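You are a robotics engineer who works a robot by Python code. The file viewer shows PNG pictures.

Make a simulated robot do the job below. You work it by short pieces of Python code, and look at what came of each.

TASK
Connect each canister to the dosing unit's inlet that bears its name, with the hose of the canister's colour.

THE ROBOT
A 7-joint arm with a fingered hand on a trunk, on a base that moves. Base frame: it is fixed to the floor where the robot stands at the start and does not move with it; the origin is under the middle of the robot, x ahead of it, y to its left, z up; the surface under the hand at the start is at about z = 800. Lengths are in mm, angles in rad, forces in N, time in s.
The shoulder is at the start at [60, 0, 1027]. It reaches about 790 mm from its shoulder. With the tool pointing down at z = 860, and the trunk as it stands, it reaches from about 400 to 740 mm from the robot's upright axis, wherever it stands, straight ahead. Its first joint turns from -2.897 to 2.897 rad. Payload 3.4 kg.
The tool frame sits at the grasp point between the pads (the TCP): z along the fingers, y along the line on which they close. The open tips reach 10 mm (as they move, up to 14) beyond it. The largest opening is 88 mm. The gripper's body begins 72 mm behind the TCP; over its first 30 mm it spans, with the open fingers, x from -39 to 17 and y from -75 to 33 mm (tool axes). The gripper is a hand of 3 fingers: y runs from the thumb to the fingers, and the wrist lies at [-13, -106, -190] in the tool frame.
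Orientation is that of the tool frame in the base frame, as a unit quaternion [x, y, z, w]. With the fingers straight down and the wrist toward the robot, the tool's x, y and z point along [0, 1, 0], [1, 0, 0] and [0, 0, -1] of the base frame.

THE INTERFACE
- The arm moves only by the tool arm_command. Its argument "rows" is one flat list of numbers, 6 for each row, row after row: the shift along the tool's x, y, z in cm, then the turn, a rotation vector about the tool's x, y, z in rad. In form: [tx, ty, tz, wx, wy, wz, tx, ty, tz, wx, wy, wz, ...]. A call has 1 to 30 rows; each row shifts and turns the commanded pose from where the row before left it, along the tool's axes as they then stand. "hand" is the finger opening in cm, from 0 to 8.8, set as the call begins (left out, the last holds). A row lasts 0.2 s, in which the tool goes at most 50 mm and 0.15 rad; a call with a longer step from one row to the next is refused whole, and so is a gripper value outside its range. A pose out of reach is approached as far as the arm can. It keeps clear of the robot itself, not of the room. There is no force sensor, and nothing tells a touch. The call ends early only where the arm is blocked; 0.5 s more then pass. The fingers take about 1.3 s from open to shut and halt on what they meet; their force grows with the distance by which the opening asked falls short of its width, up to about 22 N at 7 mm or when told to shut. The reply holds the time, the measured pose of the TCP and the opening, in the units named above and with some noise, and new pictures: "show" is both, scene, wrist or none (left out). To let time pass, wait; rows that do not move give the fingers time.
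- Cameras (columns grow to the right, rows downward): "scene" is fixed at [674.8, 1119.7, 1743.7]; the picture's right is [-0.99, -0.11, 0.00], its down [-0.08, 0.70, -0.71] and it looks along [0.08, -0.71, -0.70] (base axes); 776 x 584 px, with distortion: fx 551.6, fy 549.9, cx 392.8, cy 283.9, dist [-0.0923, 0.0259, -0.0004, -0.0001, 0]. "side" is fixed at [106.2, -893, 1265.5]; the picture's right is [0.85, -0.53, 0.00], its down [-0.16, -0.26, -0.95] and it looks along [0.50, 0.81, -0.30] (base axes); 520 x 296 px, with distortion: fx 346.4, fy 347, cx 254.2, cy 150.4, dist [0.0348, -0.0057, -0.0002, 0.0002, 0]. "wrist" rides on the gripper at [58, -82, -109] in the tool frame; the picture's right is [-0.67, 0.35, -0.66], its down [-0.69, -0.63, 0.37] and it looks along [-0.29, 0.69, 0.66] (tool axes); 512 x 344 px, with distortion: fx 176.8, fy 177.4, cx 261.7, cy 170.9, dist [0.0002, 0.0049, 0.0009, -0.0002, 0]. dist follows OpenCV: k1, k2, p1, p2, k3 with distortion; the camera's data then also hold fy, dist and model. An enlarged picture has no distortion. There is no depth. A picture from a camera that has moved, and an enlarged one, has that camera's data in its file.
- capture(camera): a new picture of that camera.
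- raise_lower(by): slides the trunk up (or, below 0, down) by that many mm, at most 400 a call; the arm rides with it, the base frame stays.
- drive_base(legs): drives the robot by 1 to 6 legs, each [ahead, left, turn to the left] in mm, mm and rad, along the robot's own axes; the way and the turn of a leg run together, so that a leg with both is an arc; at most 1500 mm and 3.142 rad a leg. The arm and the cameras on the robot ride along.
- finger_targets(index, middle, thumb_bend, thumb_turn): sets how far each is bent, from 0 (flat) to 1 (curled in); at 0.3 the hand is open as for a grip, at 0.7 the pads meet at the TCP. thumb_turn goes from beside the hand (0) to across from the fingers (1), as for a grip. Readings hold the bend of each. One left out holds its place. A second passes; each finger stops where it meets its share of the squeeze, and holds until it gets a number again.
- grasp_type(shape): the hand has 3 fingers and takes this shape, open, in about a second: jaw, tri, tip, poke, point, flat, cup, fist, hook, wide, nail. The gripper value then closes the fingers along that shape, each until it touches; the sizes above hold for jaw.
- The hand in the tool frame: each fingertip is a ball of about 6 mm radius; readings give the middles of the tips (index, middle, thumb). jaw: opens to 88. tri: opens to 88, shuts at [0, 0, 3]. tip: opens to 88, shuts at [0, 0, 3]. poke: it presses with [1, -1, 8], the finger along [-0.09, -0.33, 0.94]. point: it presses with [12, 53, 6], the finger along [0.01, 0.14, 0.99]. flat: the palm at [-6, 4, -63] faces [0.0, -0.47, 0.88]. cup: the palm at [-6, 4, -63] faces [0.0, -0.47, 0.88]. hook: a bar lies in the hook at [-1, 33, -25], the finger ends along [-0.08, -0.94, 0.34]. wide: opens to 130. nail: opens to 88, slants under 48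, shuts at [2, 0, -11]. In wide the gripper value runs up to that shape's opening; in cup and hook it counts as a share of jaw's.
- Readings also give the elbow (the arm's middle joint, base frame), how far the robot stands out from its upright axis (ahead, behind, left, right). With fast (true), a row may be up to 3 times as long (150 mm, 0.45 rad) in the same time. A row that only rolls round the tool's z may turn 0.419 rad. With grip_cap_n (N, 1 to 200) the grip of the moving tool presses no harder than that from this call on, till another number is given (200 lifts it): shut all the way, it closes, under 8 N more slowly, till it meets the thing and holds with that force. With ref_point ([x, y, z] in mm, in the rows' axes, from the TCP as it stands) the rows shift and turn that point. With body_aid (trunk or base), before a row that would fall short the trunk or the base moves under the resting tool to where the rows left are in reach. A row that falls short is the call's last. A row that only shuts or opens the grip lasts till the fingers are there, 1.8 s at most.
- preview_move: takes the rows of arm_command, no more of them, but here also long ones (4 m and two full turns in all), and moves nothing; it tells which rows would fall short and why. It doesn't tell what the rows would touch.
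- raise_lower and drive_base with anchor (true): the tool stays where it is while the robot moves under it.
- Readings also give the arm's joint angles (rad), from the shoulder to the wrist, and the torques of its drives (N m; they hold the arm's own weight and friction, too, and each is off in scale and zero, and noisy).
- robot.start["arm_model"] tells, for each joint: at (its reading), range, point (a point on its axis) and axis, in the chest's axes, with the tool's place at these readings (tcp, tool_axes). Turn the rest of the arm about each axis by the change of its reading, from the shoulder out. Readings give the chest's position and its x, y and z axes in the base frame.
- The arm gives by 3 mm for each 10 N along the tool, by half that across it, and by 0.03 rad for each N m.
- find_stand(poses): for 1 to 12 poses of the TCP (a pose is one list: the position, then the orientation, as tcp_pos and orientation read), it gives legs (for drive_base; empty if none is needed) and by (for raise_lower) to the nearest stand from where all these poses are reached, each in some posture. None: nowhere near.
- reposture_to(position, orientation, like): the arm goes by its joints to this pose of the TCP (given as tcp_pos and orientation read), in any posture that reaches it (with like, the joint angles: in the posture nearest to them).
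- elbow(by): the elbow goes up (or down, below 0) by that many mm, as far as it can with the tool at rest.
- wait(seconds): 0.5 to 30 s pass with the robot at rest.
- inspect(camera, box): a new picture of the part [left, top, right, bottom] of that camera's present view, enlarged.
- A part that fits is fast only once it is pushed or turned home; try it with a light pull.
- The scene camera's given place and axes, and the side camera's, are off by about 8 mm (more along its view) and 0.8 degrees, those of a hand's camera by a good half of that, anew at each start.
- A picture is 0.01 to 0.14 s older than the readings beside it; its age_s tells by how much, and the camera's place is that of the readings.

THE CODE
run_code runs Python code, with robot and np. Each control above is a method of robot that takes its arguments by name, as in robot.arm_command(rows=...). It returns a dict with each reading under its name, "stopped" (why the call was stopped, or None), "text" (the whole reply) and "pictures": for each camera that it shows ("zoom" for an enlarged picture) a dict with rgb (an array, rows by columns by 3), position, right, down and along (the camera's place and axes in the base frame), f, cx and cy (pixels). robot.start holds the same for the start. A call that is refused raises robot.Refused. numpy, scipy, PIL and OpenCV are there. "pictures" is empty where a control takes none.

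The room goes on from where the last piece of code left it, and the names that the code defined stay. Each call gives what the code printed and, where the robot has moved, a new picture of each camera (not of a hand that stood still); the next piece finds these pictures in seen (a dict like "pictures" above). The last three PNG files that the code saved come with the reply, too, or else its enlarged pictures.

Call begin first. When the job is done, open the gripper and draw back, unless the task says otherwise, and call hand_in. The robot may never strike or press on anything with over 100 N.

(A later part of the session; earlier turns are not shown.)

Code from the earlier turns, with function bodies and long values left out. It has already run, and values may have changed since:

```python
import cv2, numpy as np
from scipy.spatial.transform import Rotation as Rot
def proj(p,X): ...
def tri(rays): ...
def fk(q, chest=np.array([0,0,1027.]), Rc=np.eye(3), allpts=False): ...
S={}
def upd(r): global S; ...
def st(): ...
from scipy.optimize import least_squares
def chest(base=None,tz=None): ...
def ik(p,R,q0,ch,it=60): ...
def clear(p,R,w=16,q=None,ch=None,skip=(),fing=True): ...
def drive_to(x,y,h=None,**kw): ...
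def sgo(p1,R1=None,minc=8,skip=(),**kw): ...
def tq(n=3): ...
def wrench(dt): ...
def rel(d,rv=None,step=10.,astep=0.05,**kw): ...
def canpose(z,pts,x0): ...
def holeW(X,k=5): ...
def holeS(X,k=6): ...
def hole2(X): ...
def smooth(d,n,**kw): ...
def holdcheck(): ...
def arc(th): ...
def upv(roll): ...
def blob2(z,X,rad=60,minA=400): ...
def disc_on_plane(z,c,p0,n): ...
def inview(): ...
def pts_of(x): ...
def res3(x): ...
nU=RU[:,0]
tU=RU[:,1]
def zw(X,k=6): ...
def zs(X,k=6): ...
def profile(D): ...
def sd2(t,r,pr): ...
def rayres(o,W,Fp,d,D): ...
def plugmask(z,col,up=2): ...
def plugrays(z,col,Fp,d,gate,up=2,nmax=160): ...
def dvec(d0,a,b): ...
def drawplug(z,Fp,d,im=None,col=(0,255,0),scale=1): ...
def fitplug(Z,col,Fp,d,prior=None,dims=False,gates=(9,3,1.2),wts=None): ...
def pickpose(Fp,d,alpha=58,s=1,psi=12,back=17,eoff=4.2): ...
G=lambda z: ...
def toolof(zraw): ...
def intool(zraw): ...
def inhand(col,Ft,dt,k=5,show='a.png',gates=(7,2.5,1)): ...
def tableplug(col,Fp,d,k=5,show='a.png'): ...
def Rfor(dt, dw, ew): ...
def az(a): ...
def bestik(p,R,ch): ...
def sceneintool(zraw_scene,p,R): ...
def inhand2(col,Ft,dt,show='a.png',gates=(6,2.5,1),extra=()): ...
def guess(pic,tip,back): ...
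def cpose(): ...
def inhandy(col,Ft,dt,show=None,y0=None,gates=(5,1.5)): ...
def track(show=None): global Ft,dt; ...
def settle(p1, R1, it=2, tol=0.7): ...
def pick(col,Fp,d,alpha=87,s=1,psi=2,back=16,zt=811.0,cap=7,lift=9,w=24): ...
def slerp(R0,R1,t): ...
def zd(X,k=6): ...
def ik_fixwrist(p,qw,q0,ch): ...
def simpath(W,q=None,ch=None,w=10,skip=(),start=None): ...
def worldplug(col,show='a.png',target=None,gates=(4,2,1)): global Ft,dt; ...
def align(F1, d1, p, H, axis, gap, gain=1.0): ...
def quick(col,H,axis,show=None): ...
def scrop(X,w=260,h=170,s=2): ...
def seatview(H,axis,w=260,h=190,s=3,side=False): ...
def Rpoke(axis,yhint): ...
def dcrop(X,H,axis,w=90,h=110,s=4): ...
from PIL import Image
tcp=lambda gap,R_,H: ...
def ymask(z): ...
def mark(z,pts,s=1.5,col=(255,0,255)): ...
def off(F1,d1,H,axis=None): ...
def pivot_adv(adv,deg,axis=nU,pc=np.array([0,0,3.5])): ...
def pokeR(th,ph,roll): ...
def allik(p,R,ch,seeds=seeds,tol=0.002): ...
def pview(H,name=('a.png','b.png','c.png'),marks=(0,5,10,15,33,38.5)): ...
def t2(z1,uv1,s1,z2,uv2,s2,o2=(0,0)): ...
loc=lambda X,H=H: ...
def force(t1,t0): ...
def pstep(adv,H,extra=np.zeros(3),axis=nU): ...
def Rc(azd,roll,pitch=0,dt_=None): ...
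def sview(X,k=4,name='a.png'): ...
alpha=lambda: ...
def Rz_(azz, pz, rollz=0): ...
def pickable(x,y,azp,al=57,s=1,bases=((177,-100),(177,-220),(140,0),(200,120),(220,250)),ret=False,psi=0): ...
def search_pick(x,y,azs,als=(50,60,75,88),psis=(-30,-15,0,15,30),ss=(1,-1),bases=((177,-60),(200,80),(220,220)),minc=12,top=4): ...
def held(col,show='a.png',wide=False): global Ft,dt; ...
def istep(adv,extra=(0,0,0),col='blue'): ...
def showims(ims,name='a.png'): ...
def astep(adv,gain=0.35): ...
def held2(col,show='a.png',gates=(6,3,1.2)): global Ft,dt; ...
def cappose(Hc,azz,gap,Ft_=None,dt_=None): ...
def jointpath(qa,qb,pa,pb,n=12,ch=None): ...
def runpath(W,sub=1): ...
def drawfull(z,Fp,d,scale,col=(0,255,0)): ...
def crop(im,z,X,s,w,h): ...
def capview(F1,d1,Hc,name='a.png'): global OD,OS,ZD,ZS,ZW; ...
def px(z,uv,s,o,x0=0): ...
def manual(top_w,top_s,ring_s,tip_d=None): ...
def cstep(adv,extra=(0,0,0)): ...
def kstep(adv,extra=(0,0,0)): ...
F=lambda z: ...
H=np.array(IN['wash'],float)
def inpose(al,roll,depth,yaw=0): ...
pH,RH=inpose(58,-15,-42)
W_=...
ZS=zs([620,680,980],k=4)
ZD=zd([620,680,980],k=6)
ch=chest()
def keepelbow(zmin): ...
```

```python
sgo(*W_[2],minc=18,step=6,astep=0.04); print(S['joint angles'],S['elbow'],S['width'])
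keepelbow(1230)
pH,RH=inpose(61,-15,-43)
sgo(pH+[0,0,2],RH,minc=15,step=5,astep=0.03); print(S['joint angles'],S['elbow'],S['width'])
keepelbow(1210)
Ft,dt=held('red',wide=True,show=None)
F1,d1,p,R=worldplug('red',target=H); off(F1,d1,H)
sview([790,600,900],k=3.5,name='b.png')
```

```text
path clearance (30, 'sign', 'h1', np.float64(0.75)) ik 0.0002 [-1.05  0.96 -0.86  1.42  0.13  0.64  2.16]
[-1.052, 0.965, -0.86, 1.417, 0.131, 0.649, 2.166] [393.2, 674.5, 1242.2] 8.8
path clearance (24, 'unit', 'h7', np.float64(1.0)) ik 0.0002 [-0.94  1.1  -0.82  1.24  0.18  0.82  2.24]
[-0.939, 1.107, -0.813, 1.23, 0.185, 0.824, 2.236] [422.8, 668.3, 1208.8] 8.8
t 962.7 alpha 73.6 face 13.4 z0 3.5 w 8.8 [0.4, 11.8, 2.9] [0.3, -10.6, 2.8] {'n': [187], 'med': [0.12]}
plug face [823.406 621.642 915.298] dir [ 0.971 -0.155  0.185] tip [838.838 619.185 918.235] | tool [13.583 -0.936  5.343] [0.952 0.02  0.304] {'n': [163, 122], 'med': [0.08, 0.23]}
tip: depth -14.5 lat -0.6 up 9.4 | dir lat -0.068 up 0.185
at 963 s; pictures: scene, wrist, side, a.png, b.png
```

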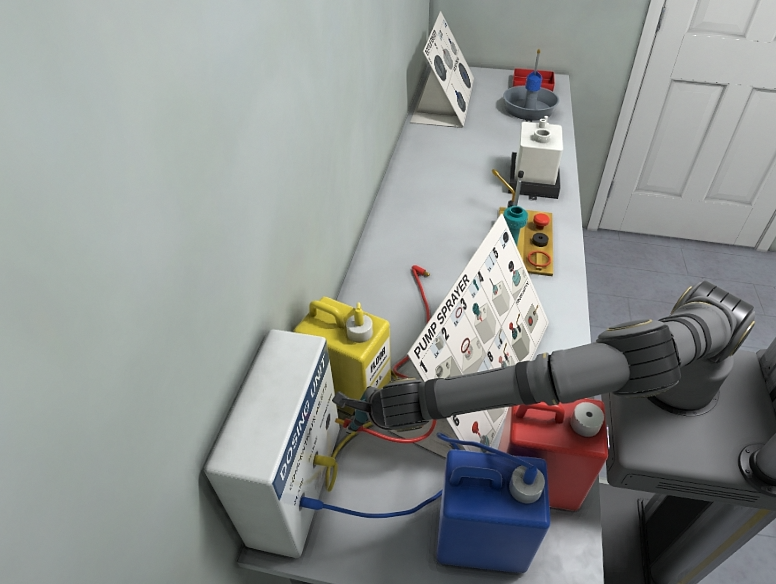

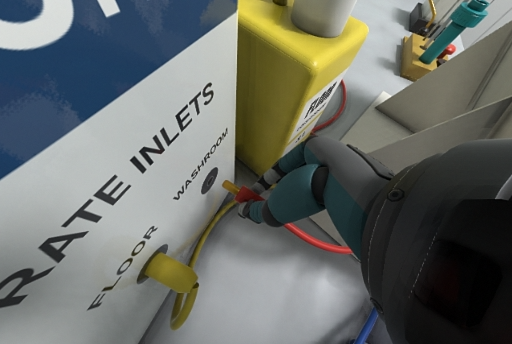

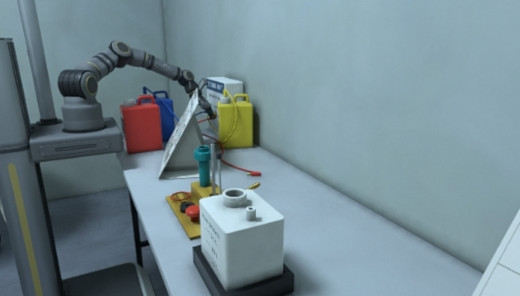

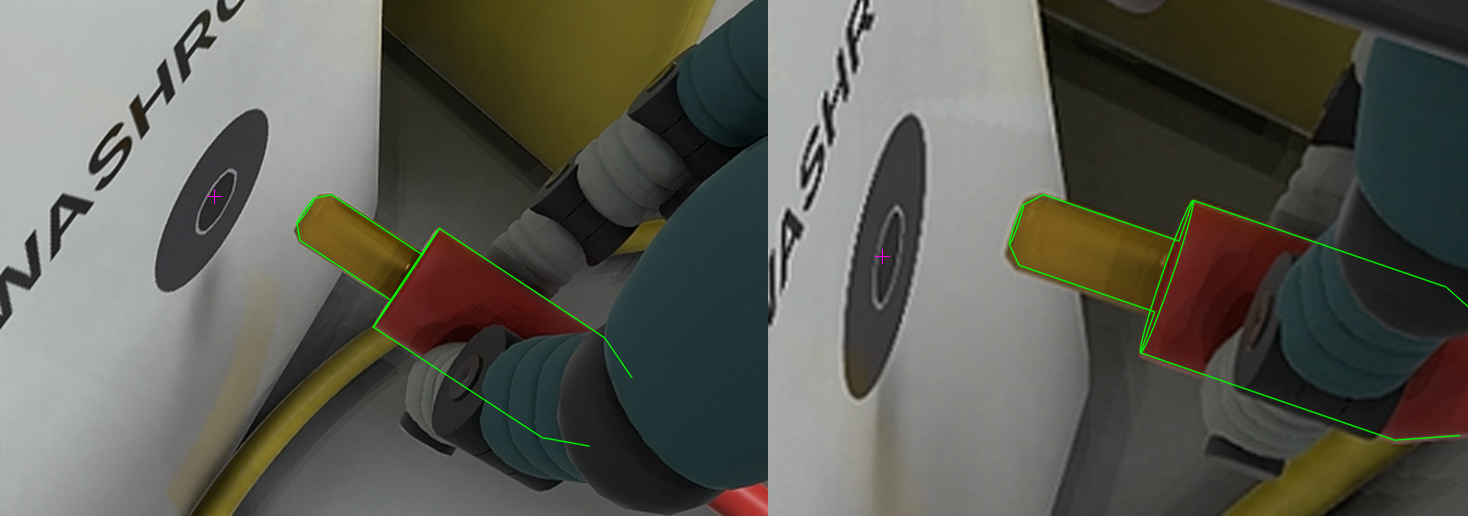

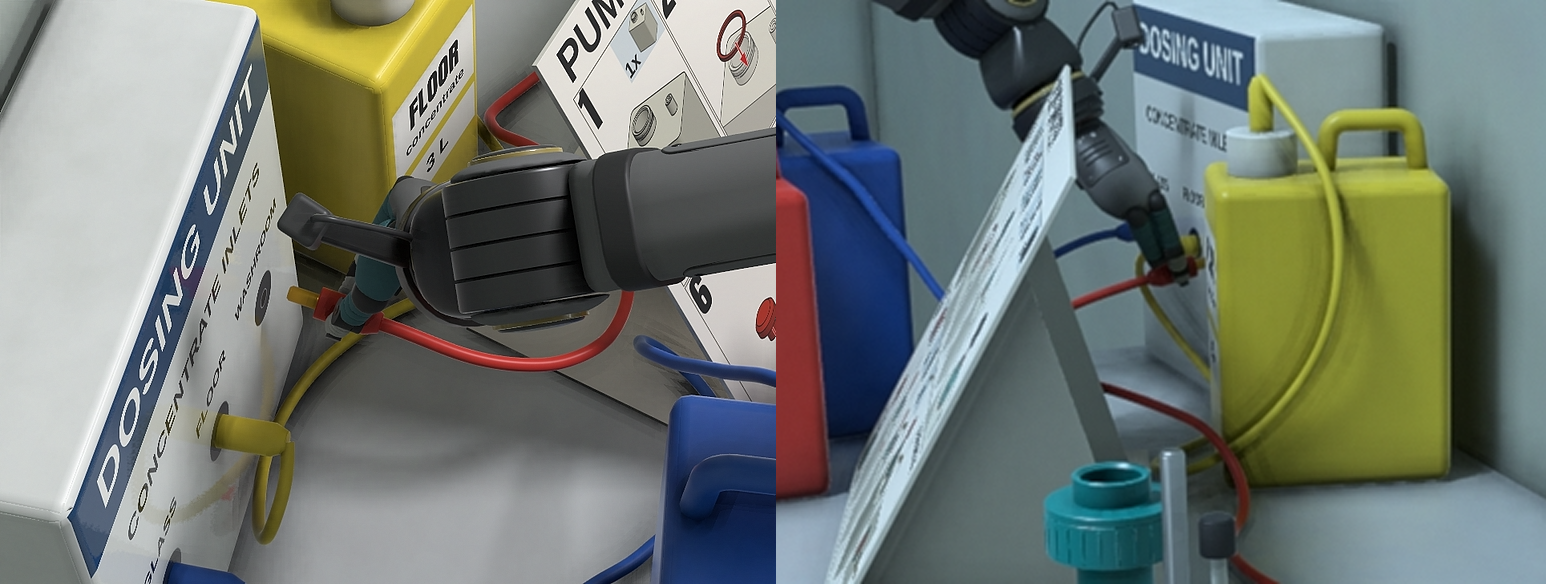

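```python
ZW=zw(H,k=6); ZS=zs(H,k=6)
a=mark(ZW,[H],3); b=mark(ZS,[H],3)
a,oa=crop(a,ZW,H,3,500,500); b,ob=crop(b,ZS,H,3,500,500); print(oa,ob)
Image.fromarray(np.hstack([a,b])).save('b.png')
```

```text
(np.int32(521), np.int32(270)) (np.int32(927), np.int32(615))
at 963 s; pictures: b.png
```

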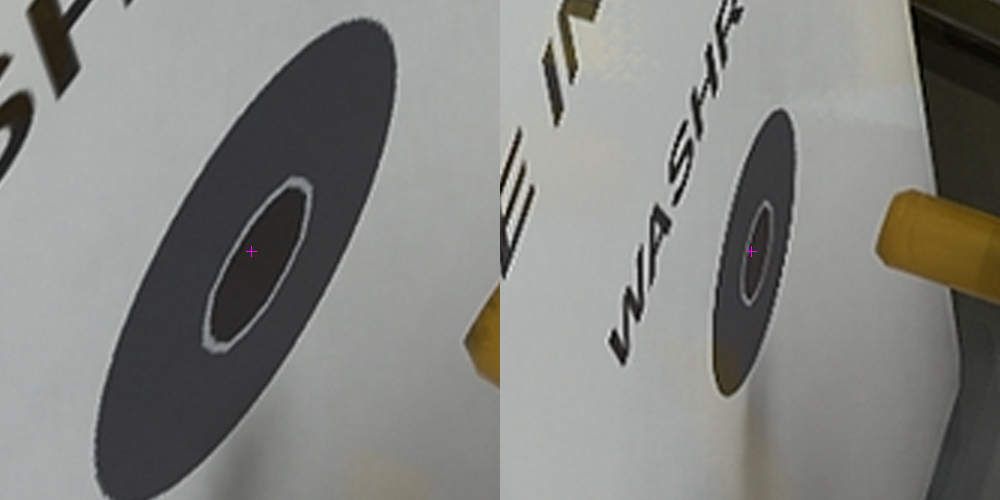

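```python
H2,rr=tri([px(ZW,(257.5,265),3,oa),px(ZS,(757.5,253.5),3,ob,500)]); print(loc(H2,H),rr)
Hw0=H.copy()
H=H+np.clip((H2-H)@tU,-1.5,1.5)*tU+[0,0,np.clip((H2-H)[2],-2,2)]+np.clip((H2-H)@nU,-1,1)*nU
dd=nU*np.sqrt(1-d1[2]**2)+[0,0,d1[2]]
align(F1,d1,p,H,dd,0,1.0) if False else None
rv=np.cross(d1,dd); tip=F1+15.9*d1; Rr=Rot.from_rotvec(rv).as_matrix(); pn=(H-4*nU)-Rr@(tip-p)
Rn=Rr@R; print(clear(pn,Rn,w=10,q=np.array(S['joint angles'])))
rel(pn-p,rv=rv,step=3,astep=0.02)
F1,d1,p,R=worldplug('red',target=H); off(F1,d1,H)
```

```text
[-1.2  1.1  1.6] [0.04826810432897423, 0.04826810432857571]
[(18, 'unit', 'h7'), (25, 'yellow', 'h0'), (42, 'sign', 'h3')]
plug face [833.172 622.1   908.018] dir [ 0.972 -0.072  0.222] tip [848.631 620.954 911.555] | tool [13.587 -1.683  4.182] [ 0.962 -0.005  0.273] {'n': [167, 113], 'med': [0.08, 0.17]}
tip: depth -3.9 lat 1.0 up 1.1 | dir lat 0.014 up 0.222
at 964 s; pictures: scene, wrist, side, a.png
```

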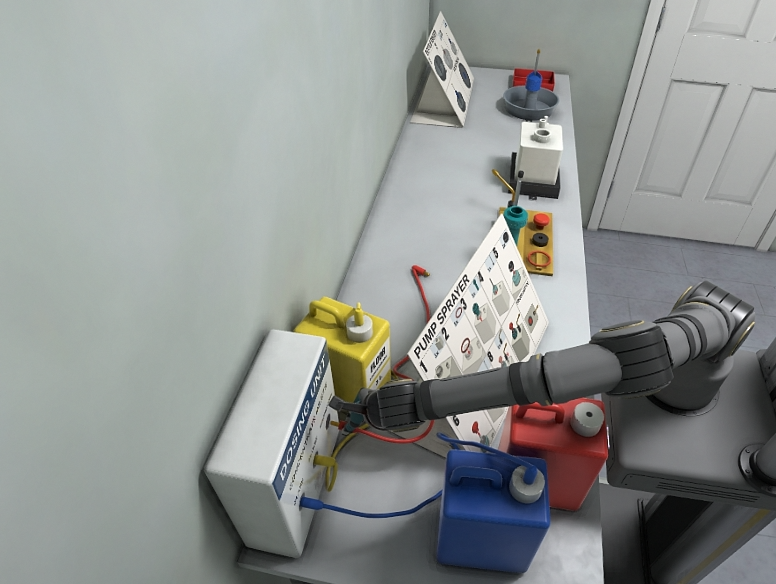

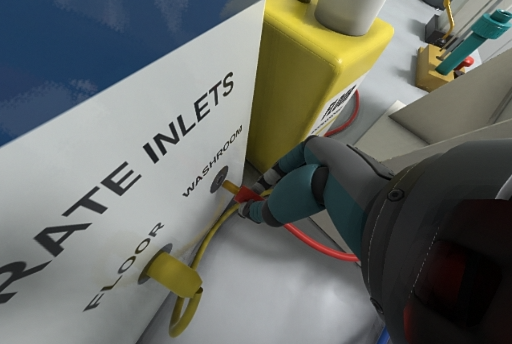

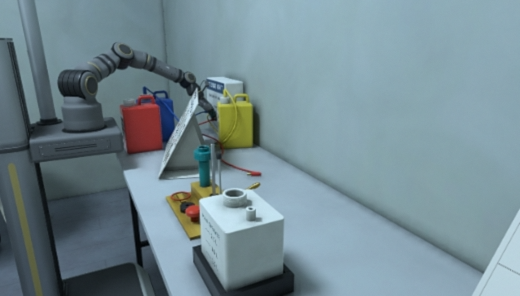

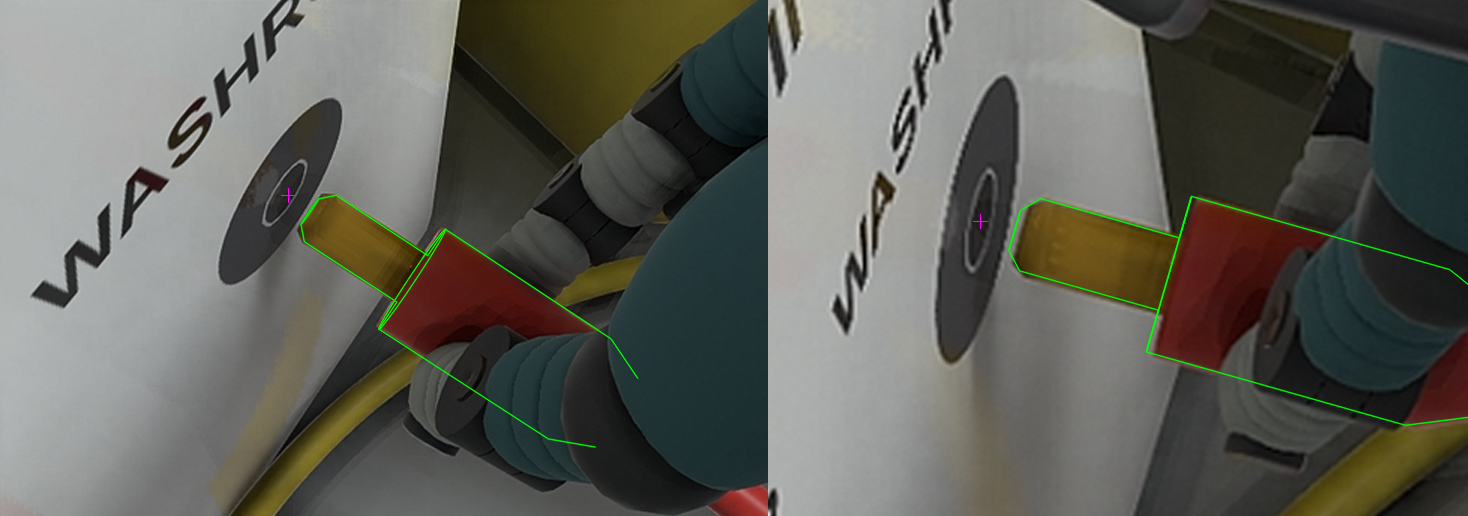

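```python
ZW=zw(H-4*nU,k=6); ZS=zs(H-4*nU,k=6)
F1,d1,i1=fitplug([ZW,ZS],'red',F1,d1,gates=(2,1)); print(i1); off(F1,d1,H)
def dm(z,s):
    im=drawplug(z,F1,d1,scale=s); u,v=(proj(z,H)[0]+.5)*s-.5; cv2.drawMarker(im,(int(round(u)),int(round(v))),(255,0,255),cv2.MARKER_CROSS,14,1); return im
a,oa=crop(dm(ZW,3),ZW,H-4*nU,3,600,500); b,ob=crop(dm(ZS,4),ZS,H-4*nU,4,600,500)
Image.fromarray(np.hstack([a,b])).save('b.png')
```

```text
{'n': [223, 108], 'med': [0.07, 0.19]}
tip: depth -3.9 lat 0.9 up 1.1 | dir lat 0.014 up 0.222
at 964 s; pictures: b.png
```

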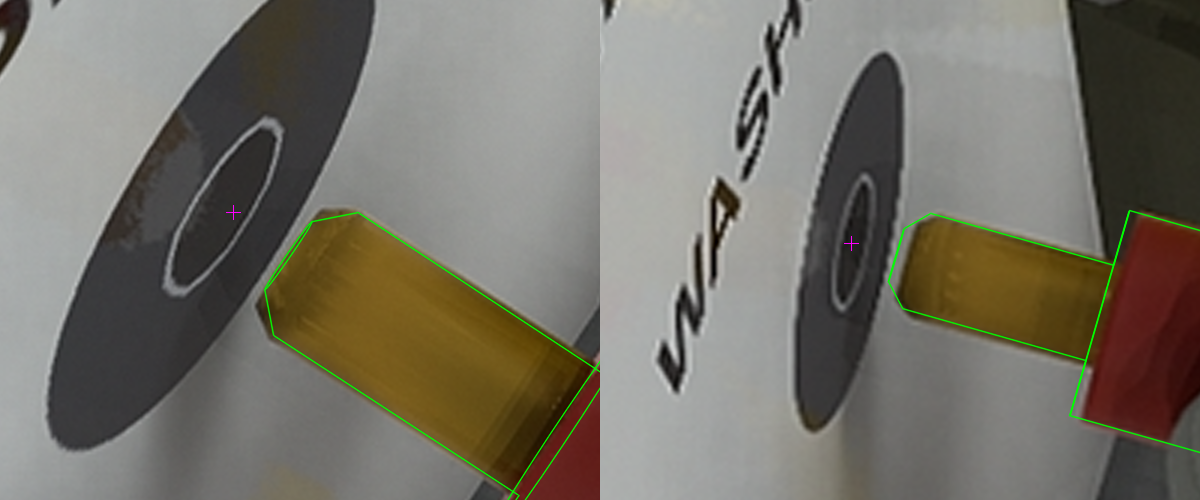

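```python
Hh,r1_=tri([px(ZW,(223.5,206.5),3,oa),px(ZS,(853.5,243),4,ob,600)])
Tt,r2_=tri([px(ZW,(286.5,254.5),3,oa),px(ZS,(901,258),4,ob,600)])
print(loc(Hh,H),r1_,loc(Tt,H),r2_,loc(Tt,Hh))
ra=px(ZW,(223.5,206.5),3,oa)[1]; rb=px(ZS,(853.5,243),4,ob,600)[1]; print(np.round([ra@nU,ra@tU,ra[2]],2),np.round([rb@nU,rb@tU,rb[2]],2),np.degrees(np.arccos(ra@rb)))
# wrist-only: in-hand fit, and hole range from the ring size
p,R=cpose(); Fi,di=held('red',show=None); tipw=p+R@(Fi+15.9*di); print('in-hand tip',loc(tipw,H))
def ringfit(z,H0,r=None):
    im=z['rgb'].astype(float).mean(2); pts=[]
    for th in np.linspace(0,2*np.pi,90,endpoint=False):
        rs=np.linspace(7,16,91); P=H0+np.outer(rs,np.cos(th)*tU+np.sin(th)*np.array([0,0,1.])); uv=proj(z,P)
        v=cv2.remap(im.astype(np.float32),uv[:,0].astype(np.float32)[None],uv[:,1].astype(np.float32)[None],cv2.INTER_LINEAR)[0]
        g=np.convolve(np.gradient(v),np.ones(5)/5,'same'); i=g.argmax()
        if g[i]>1.0: pts.append((rs[i]*np.cos(th),rs[i]*np.sin(th)))
    pts=np.array(pts); s=least_squares(lambda x:np.hypot(pts[:,0]-x[0],pts[:,1]-x[1])-x[2],[0,0,11],loss='soft_l1',f_scale=0.15)
    return s.x,len(pts),np.median(np.abs(s.fun))
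ZWr=zw(H,k=5); print('wrist',ringfit(ZWr,H),'scene',ringfit(ZS,H))
```

```text
[-0.3  0.8  1.8] [0.3325426532961427, 0.33254265329637717] [-4.1  1.1  1.2] [0.27210143116052893, 0.2721014311603192] [-3.8  0.3 -0.6]
[ 0.28 -0.34 -0.9 ] [ 0.22 -0.49 -0.84] 10.10200339798814
t 964.0 alpha 73.3 face 13.4 z0 3.5 w 8.8 [0.4, 11.8, 2.9] [0.3, -10.6, 2.8] {'n': [193], 'med': [0.1]}
in-hand tip [-2.9 -0.4 -2.7]
wrist (array([ 0.921,  2.624, 13.542]), 89, np.float64(0.09370726313067124)) scene (array([ 0.203,  0.666, 14.159]), 90, np.float64(0.16267212990201507))
at 964 s; pictures: 2012_zoom.png, 2014_zoom.png
```

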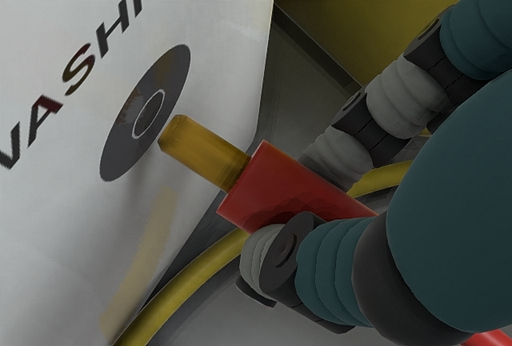

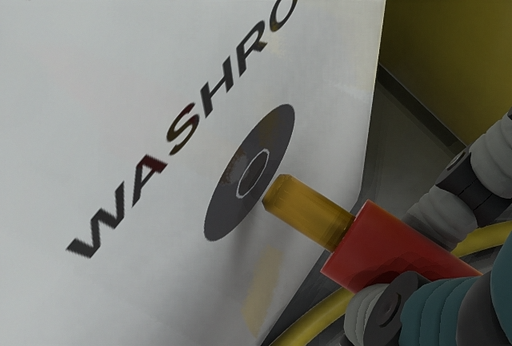

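```python
H=Hw0+[0,0,-0.3]+0.3*nU
upd(robot.wait(seconds=0.5)); t0=list(S['joint torques'])
def istep2(adv,extra=(0,0,0),rv=None):
    if rv is None: rel(adv*nU+np.array(extra,float),step=2)
    else:
        p,R=cpose(); off_=R@np.array([0,0.5,3.5]); rel(adv*nU+np.array(extra,float)+off_-Rot.from_rotvec(rv).apply(off_),rv=np.array(rv),step=2,astep=0.02)
    f,_=force(S['joint torques'],t0); p,R=cpose()
    pc=p+R@np.array([0,0.5*(S['fingertips'][0][1]+S['fingertips'][2][1]),3.5])
    print('pinch',loc(pc,H),'w',S['width'],S['fingertips'][0],S['fingertips'][2],'force',np.round([f@nU,f@tU,f[2]],1),clear(p,R,w=10,fing=False)[0])
    a=zs(H-15*nU)['rgb'][190:410,290:560]; b=zw(H-12*nU,k=5)['rgb'][50:270,110:400]
    return np.hstack([a,b])
ims=[istep2(0),istep2(4.2,np.array([0,0,0.7])-0.3*tU),istep2(3.2,[0,0,0.6])]
Image.fromarray(cv2.resize(np.vstack(ims),None,fx=1.6,fy=1.6,interpolation=cv2.INTER_CUBIC)).save('a.png')
```

```text
pinch [-32.9   0.3  -6.9] w 8.8 [0.4, 11.8, 2.9] [0.3, -10.6, 2.8] force [ 0.5  0.1 -0.1] (18, 'unit', 'h7')
pinch [-29.4  -1.6  -5.9] w 8.8 [0.4, 11.8, 2.9] [0.3, -10.6, 2.8] force [ 3.   0.1 -1.3] (14, 'unit', 'h7')
pinch [-26.8  -1.1  -3.4] w 8.7 [0.4, 11.8, 2.9] [0.3, -10.6, 2.8] force [ 2.3 -0.7 -1.3] (12, 'unit', 'h7')
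at 967 s; pictures: scene, wrist, side, a.png
```

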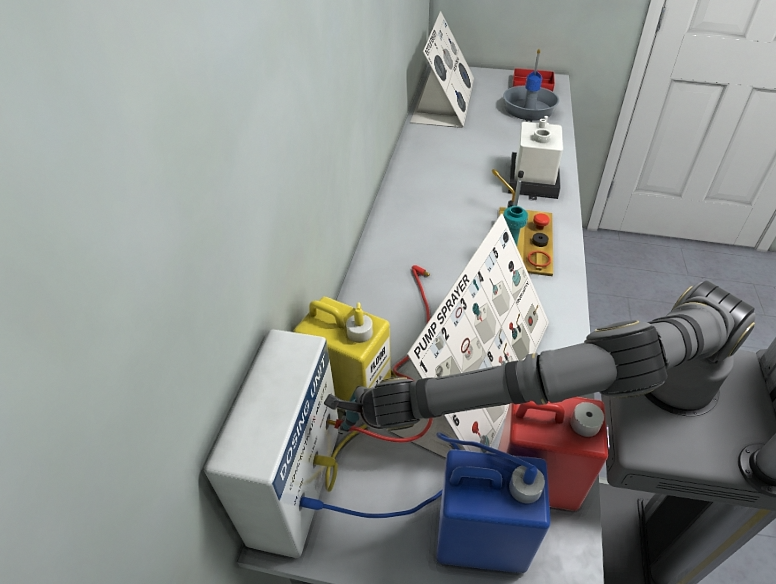

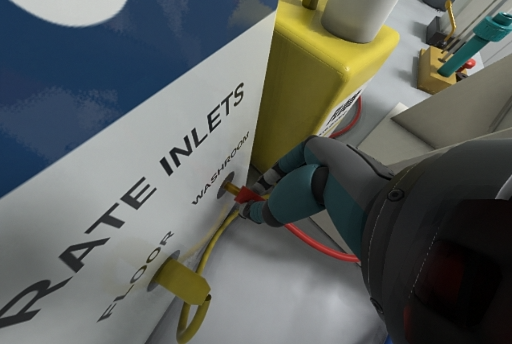

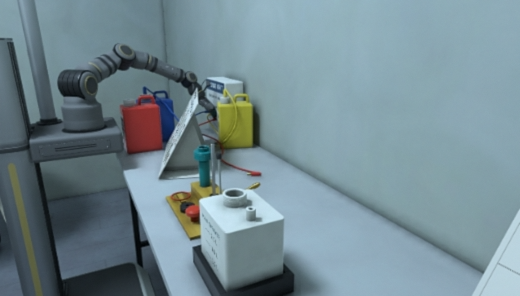

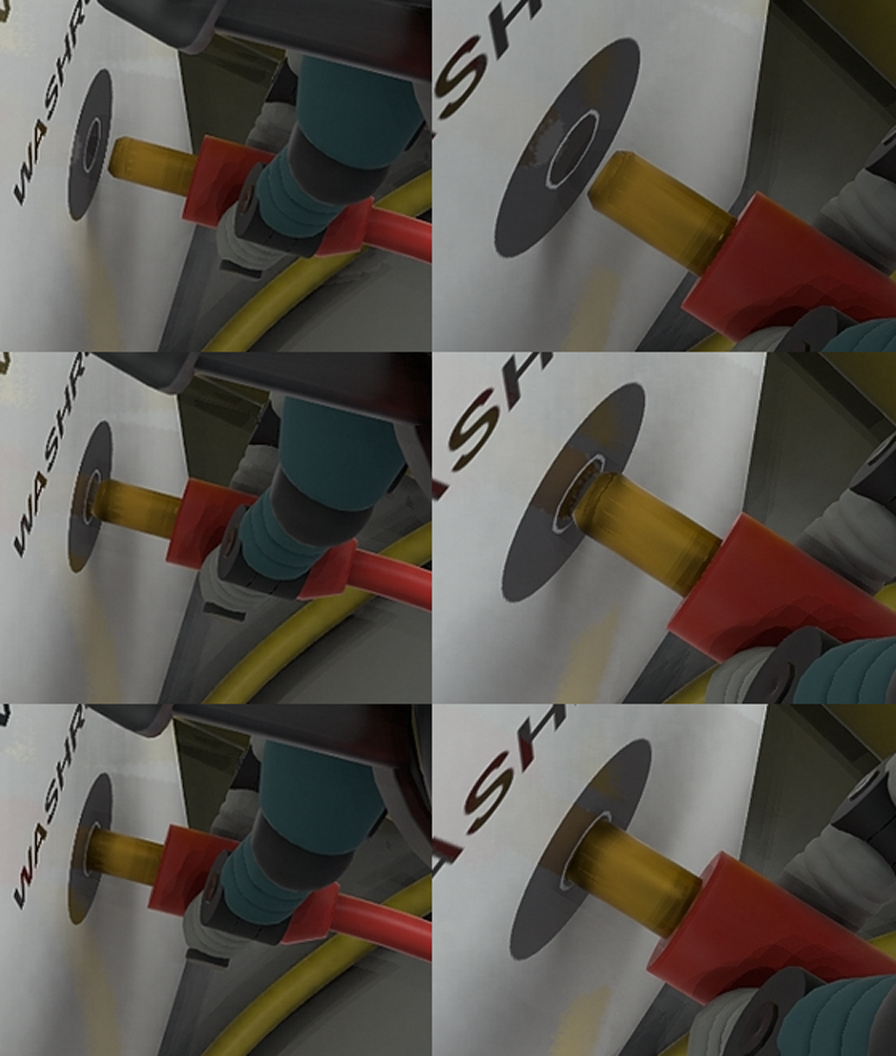

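```python
ims=[istep2(1.5,[0,0,2.0]),istep2(2.0,[0,0,1.2]),istep2(2.5,[0,0,0.3],rv=-tU*0.035)]
Image.fromarray(cv2.resize(np.vstack(ims),None,fx=1.6,fy=1.6,interpolation=cv2.INTER_CUBIC)).save('a.png')
```

```text
pinch [-26.1  -1.6  -3.2] w 8.6 [0.4, 11.8, 2.9] [-1.7, -10.8, 3.2] force [ 5.  -0.6  0.1] (10, 'unit', 'h7')
pinch [-24.8  -0.4  -2.6] w 8.6 [0.4, 11.8, 2.9] [-1.7, -10.8, 3.2] force [ 9.9  0.8 -1.4] (9, 'unit', 'h7')
pinch [-22.1  -2.6  -0.9] w 9.1 [0.4, 11.8, 2.9] [-1.5, -10.2, 3.1] force [10.2  1.4  0.5] (12, 'unit', 'h7')
at 969 s; pictures: scene, wrist, side, a.png
```

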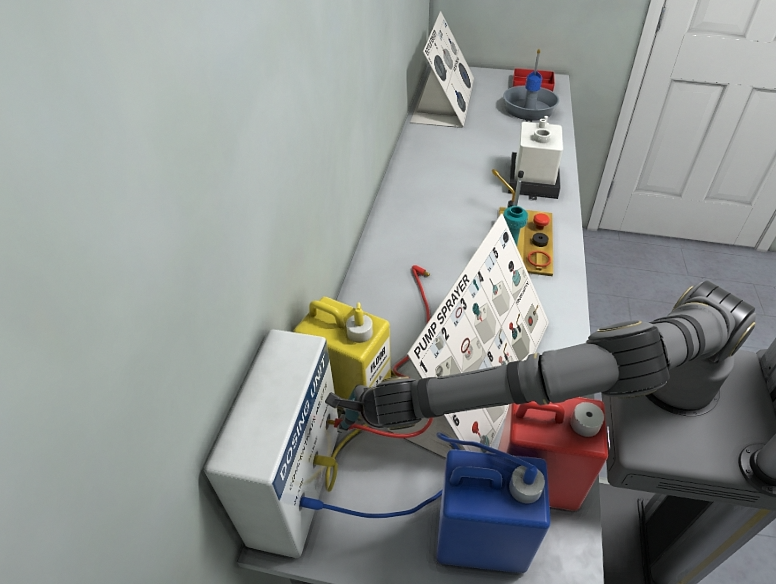

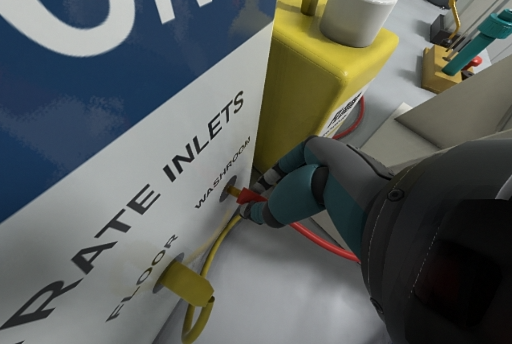

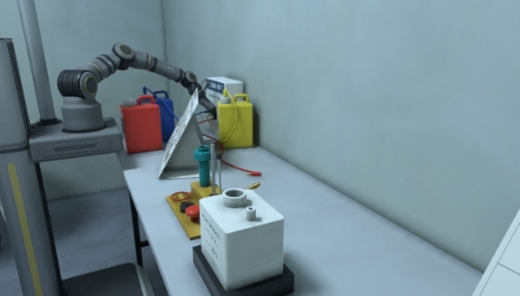

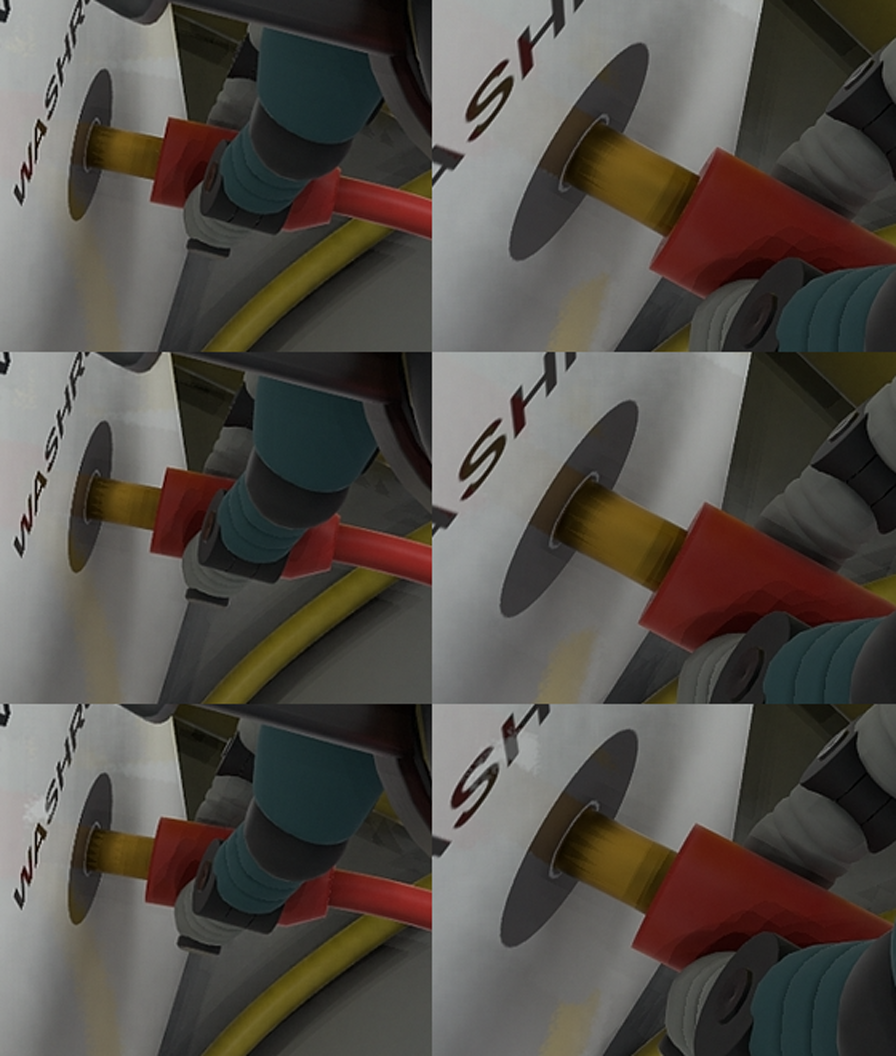

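```python
def measure_in(gap0=11,name='a.png'):
    global ZW,ZS
    ZW=zw(H-14*nU,k=5); ZS=zs(H-14*nU,k=6)
    xw=ringfit(ZW,H); xs=ringfit(ZS,H); print('rings',xw,xs)
    Hs=H+xs[0][0]*tU+[0,0,xs[0][1]]
    # shift the wrist camera so that it sees the ring at the same place and size as the scene camera
    Hw=H+xw[0][0]*tU+[0,0,xw[0][1]]; o=np.array(ZW['position']); Ht=o+(Hw-o)*14.0/xw[0][2]
    ZW=dict(ZW); ZW['position']=o+(Hs-Ht)
    pr=lambda F_,d_:list((lambda X:np.array([X@tU,X[2]]))(F_+d_*((Hs-F_)@nU)/(d_@nU)-Hs)*6)
    F1,d1,i1=fitplug([ZW,ZS],'red',Hs-gap0*nU-[0,0,.5],nU+[0,0,.05],gates=(4,2,1),prior=pr)
    print('face',loc(F1,Hs),'dir lat %.3f up %.3f'%(d1@tU,d1[2]),i1,'cam shift',loc(Hs,Ht))
    a,_=crop(drawplug(ZW,F1,d1,scale=2),ZW,H-14*nU,2,700,500); b,_=crop(drawplug(ZS,F1,d1,scale=3),ZS,H-14*nU,3,700,500)
    Image.fromarray(np.hstack([a,b])).save(name); return F1,d1
F1,d1=measure_in()
```

```text
rings (array([ 0.104,  1.742, 12.168]), 83, np.float64(1.3179949078123432)) (array([-1.173, -1.636, 14.103]), 83, np.float64(0.1609184174829661))
face [-12.5  -4.3  -7.1] dir lat 0.288 up 0.473 {'n': [133, 101], 'med': [0.47, 0.15]} cam shift [-6.1  6.5 19.4]
at 969 s; pictures: a.png
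```

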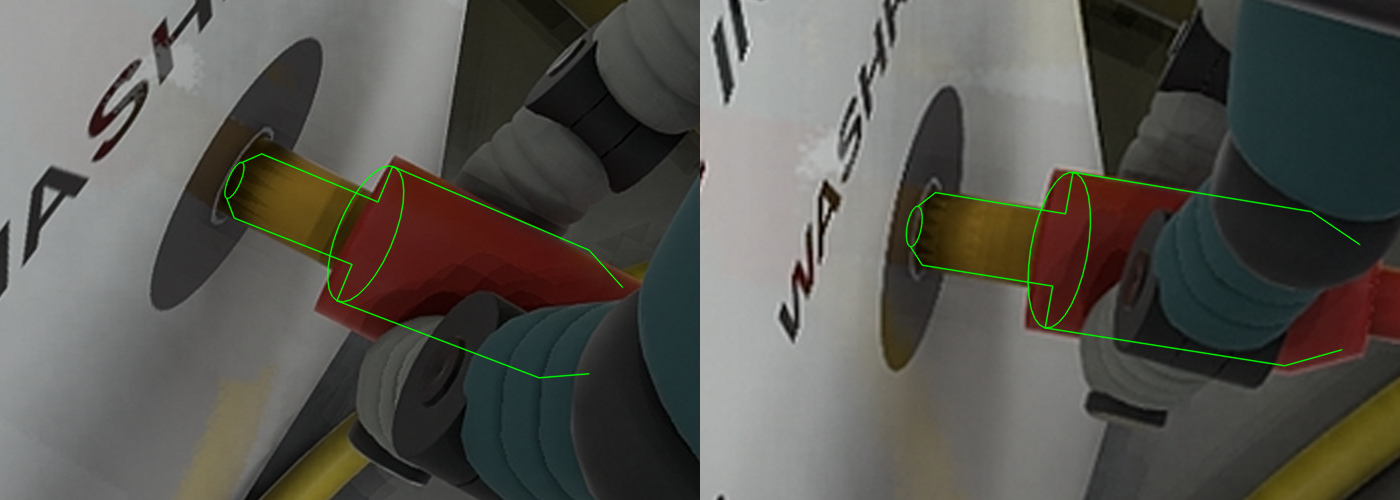

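```python
ZS=zs(H-14*nU,k=6); ZW=zw(H-14*nU,k=5)
Hs=H-1.173*tU+[0,0,-1.636]
p,R=cpose(); y0=0.5*(S['fingertips'][0][1]+S['fingertips'][2][1])
def pr(F_,d_):
    f,d=R.T@(F_-p),R.T@d_; return [(f[1]-f[0]*d[1]/d[0]-y0)*3]
Fw,dw,i1=fitplug([ZW],'red',p+R@np.array([10.5,y0,7.5]),nU+[0,0,.08],gates=(5,2,1),prior=pr); print('wrist only',loc(Fw,H),'dir lat %.3f up %.3f'%(dw@tU,dw[2]),i1,R.T@dw)
pr2=lambda F_,d_:list((lambda X:np.array([X@tU,X[2]]))(F_+d_*((Hs-F_)@nU)/(d_@nU)-Hs)*6)
Fs,ds,i2=fitplug([ZS],'red',Hs-11*nU,nU,gates=(3,1.5),prior=pr2); print('scene only',loc(Fs,Hs),'dir lat %.3f up %.3f'%(ds@tU,ds[2]),i2)
a,_=crop(drawplug(ZW,Fw,dw,scale=2),ZW,H-14*nU,2,600,500); b,_=crop(drawplug(ZS,Hs-11*nU,nU,scale=3),ZS,H-14*nU,3,600,500); c,_=crop(drawplug(ZS,Fs,ds,scale=3),ZS,H-14*nU,3,600,500)
Image.fromarray(np.hstack([a,b,c])).save('a.png')
```

```text
wrist only [-12.1  -2.7  -2.7] dir lat -0.024 up -0.169 {'n': [175], 'med': [0.18]} [0.77  0.138 0.623]
scene only [-15.3   1.8   3.2] dir lat -0.112 up -0.205 {'n': [109], 'med': [0.1]}
at 969 s; pictures: a.png
```

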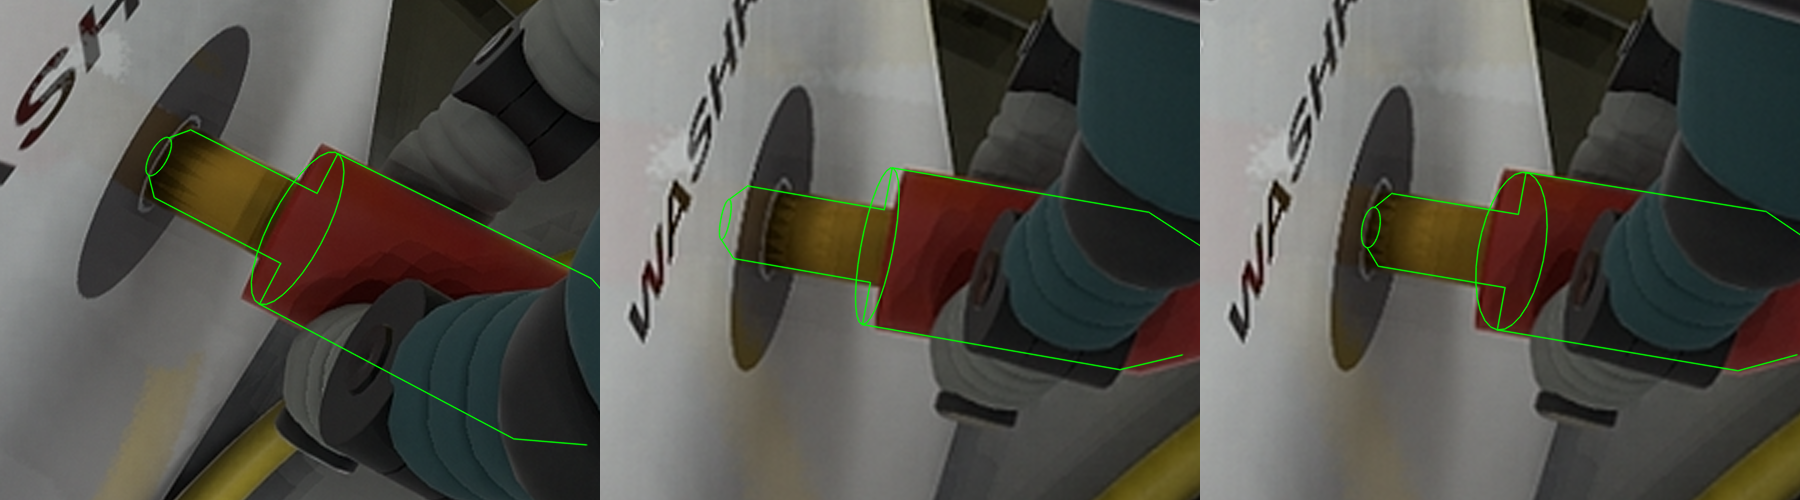

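```python
ZW=zw(H-14*nU,k=6)
a,oa=crop(cv2.resize(ZW['rgb'],None,fx=3,fy=3,interpolation=cv2.INTER_CUBIC),ZW,H-16*nU,3,900,700); b,ob=crop(cv2.resize(ZS['rgb'],None,fx=5,fy=5,interpolation=cv2.INTER_CUBIC),ZS,H-18*nU,5,900,700)
g=lambda im:np.uint8(255*(im/255.)**0.7)
Image.fromarray(g(np.hstack([a,b]))).save('a.png'); print(oa,ob)
```

```text
(np.int32(356), np.int32(188)) (np.int32(1559), np.int32(1100))
at 969 s; pictures: a.png
```

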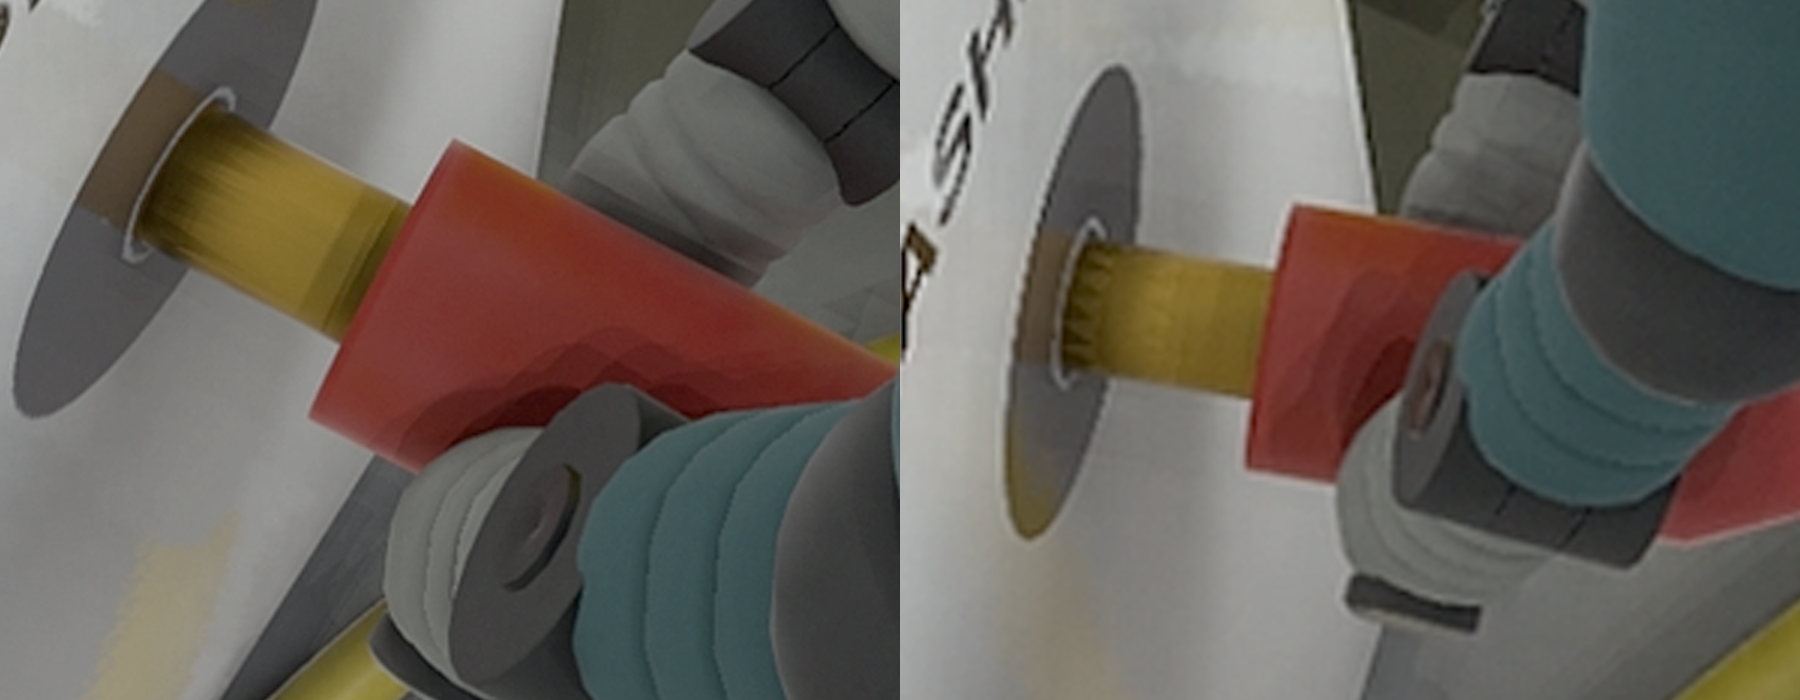

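```python
def big(name='a.png'):
    global ZW,ZS
    ZW=zw(H-14*nU,k=6); ZS=zs(H-14*nU,k=6)
    a,oa=crop(cv2.resize(ZW['rgb'],None,fx=3,fy=3,interpolation=cv2.INTER_CUBIC),ZW,H-16*nU,3,900,700); b,ob=crop(cv2.resize(ZS['rgb'],None,fx=5,fy=5,interpolation=cv2.INTER_CUBIC),ZS,H-18*nU,5,900,700)
    Image.fromarray(np.uint8(255*(np.hstack([a,b])/255.)**0.7)).save(name)
istep2(-0.5,np.array([0,0,2.5])+1.0*tU); big()
```

```text
pinch [-22.2  -1.    1.5] w 9.4 [0.4, 11.8, 2.9] [1.7, -11.3, 3.4] force [ 8.1  0.6 -1.1] (12, 'unit', 'h7')
at 970 s; pictures: scene, wrist, side, a.png
```

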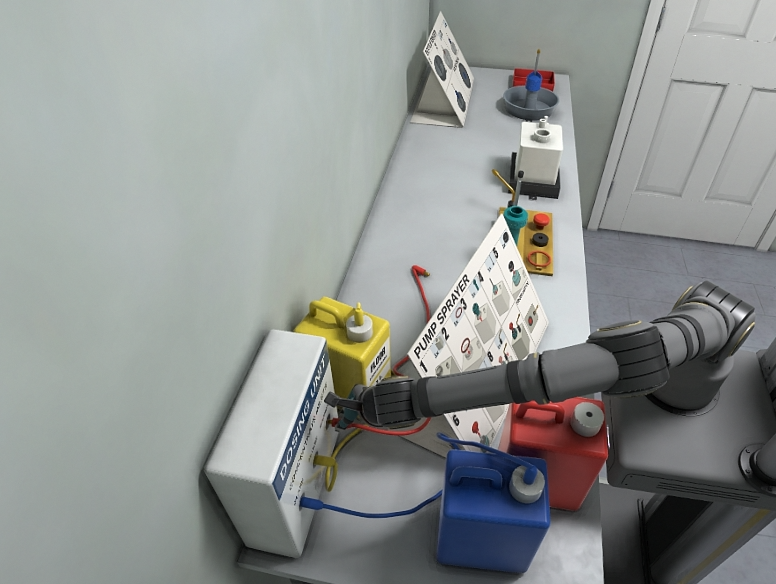

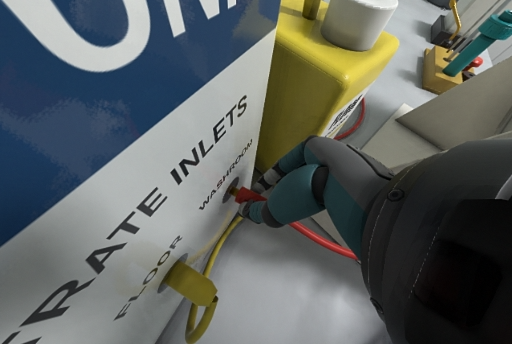

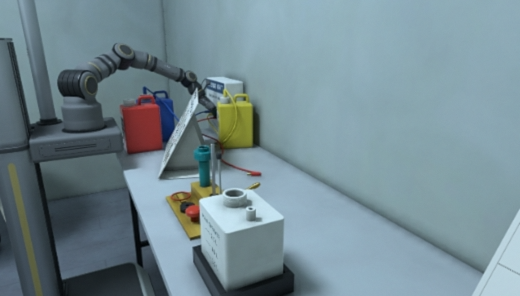

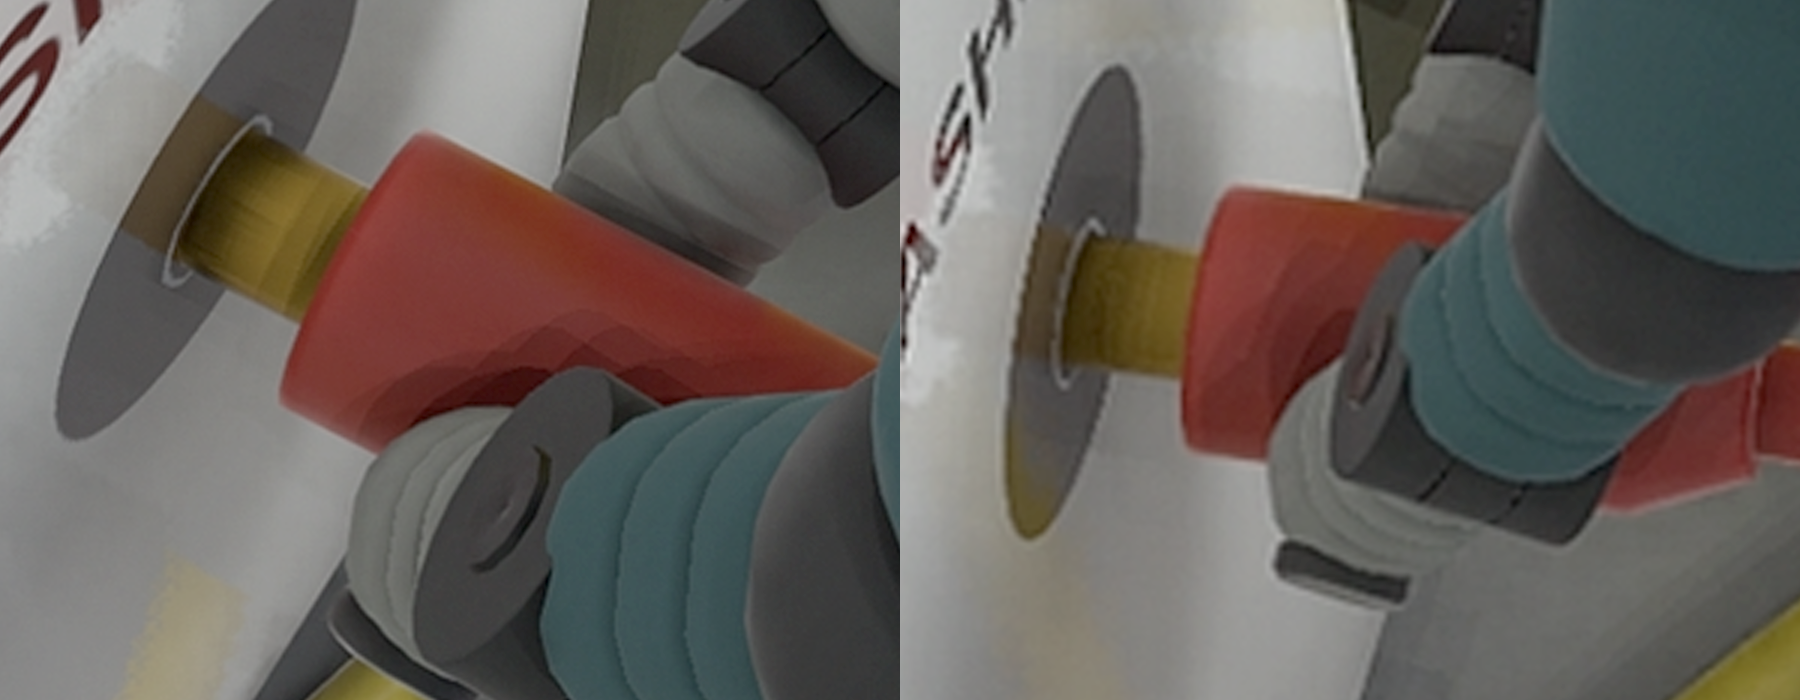

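```python
ims=[istep2(2.0,[0,0,0.0],rv=-tU*0.03),istep2(2.0,[0,0,0.0],rv=-tU*0.02)]
Image.fromarray(cv2.resize(np.vstack(ims),None,fx=1.6,fy=1.6,interpolation=cv2.INTER_CUBIC)).save('b.png'); big()
```

```text
pinch [-20.2  -0.2   0.8] w 9.4 [0.4, 11.8, 2.9] [1.7, -11.3, 3.4] force [ 6.1 -0.1 -0.1] (14, 'unit', 'h7')
pinch [-19.4   0.7   1.3] w 9.4 [0.4, 11.8, 2.9] [1.7, -11.3, 3.4] force [12.5  0.6 -1.1] (15, 'unit', 'h7')
at 971 s; pictures: scene, wrist, side, b.png, a.png
```

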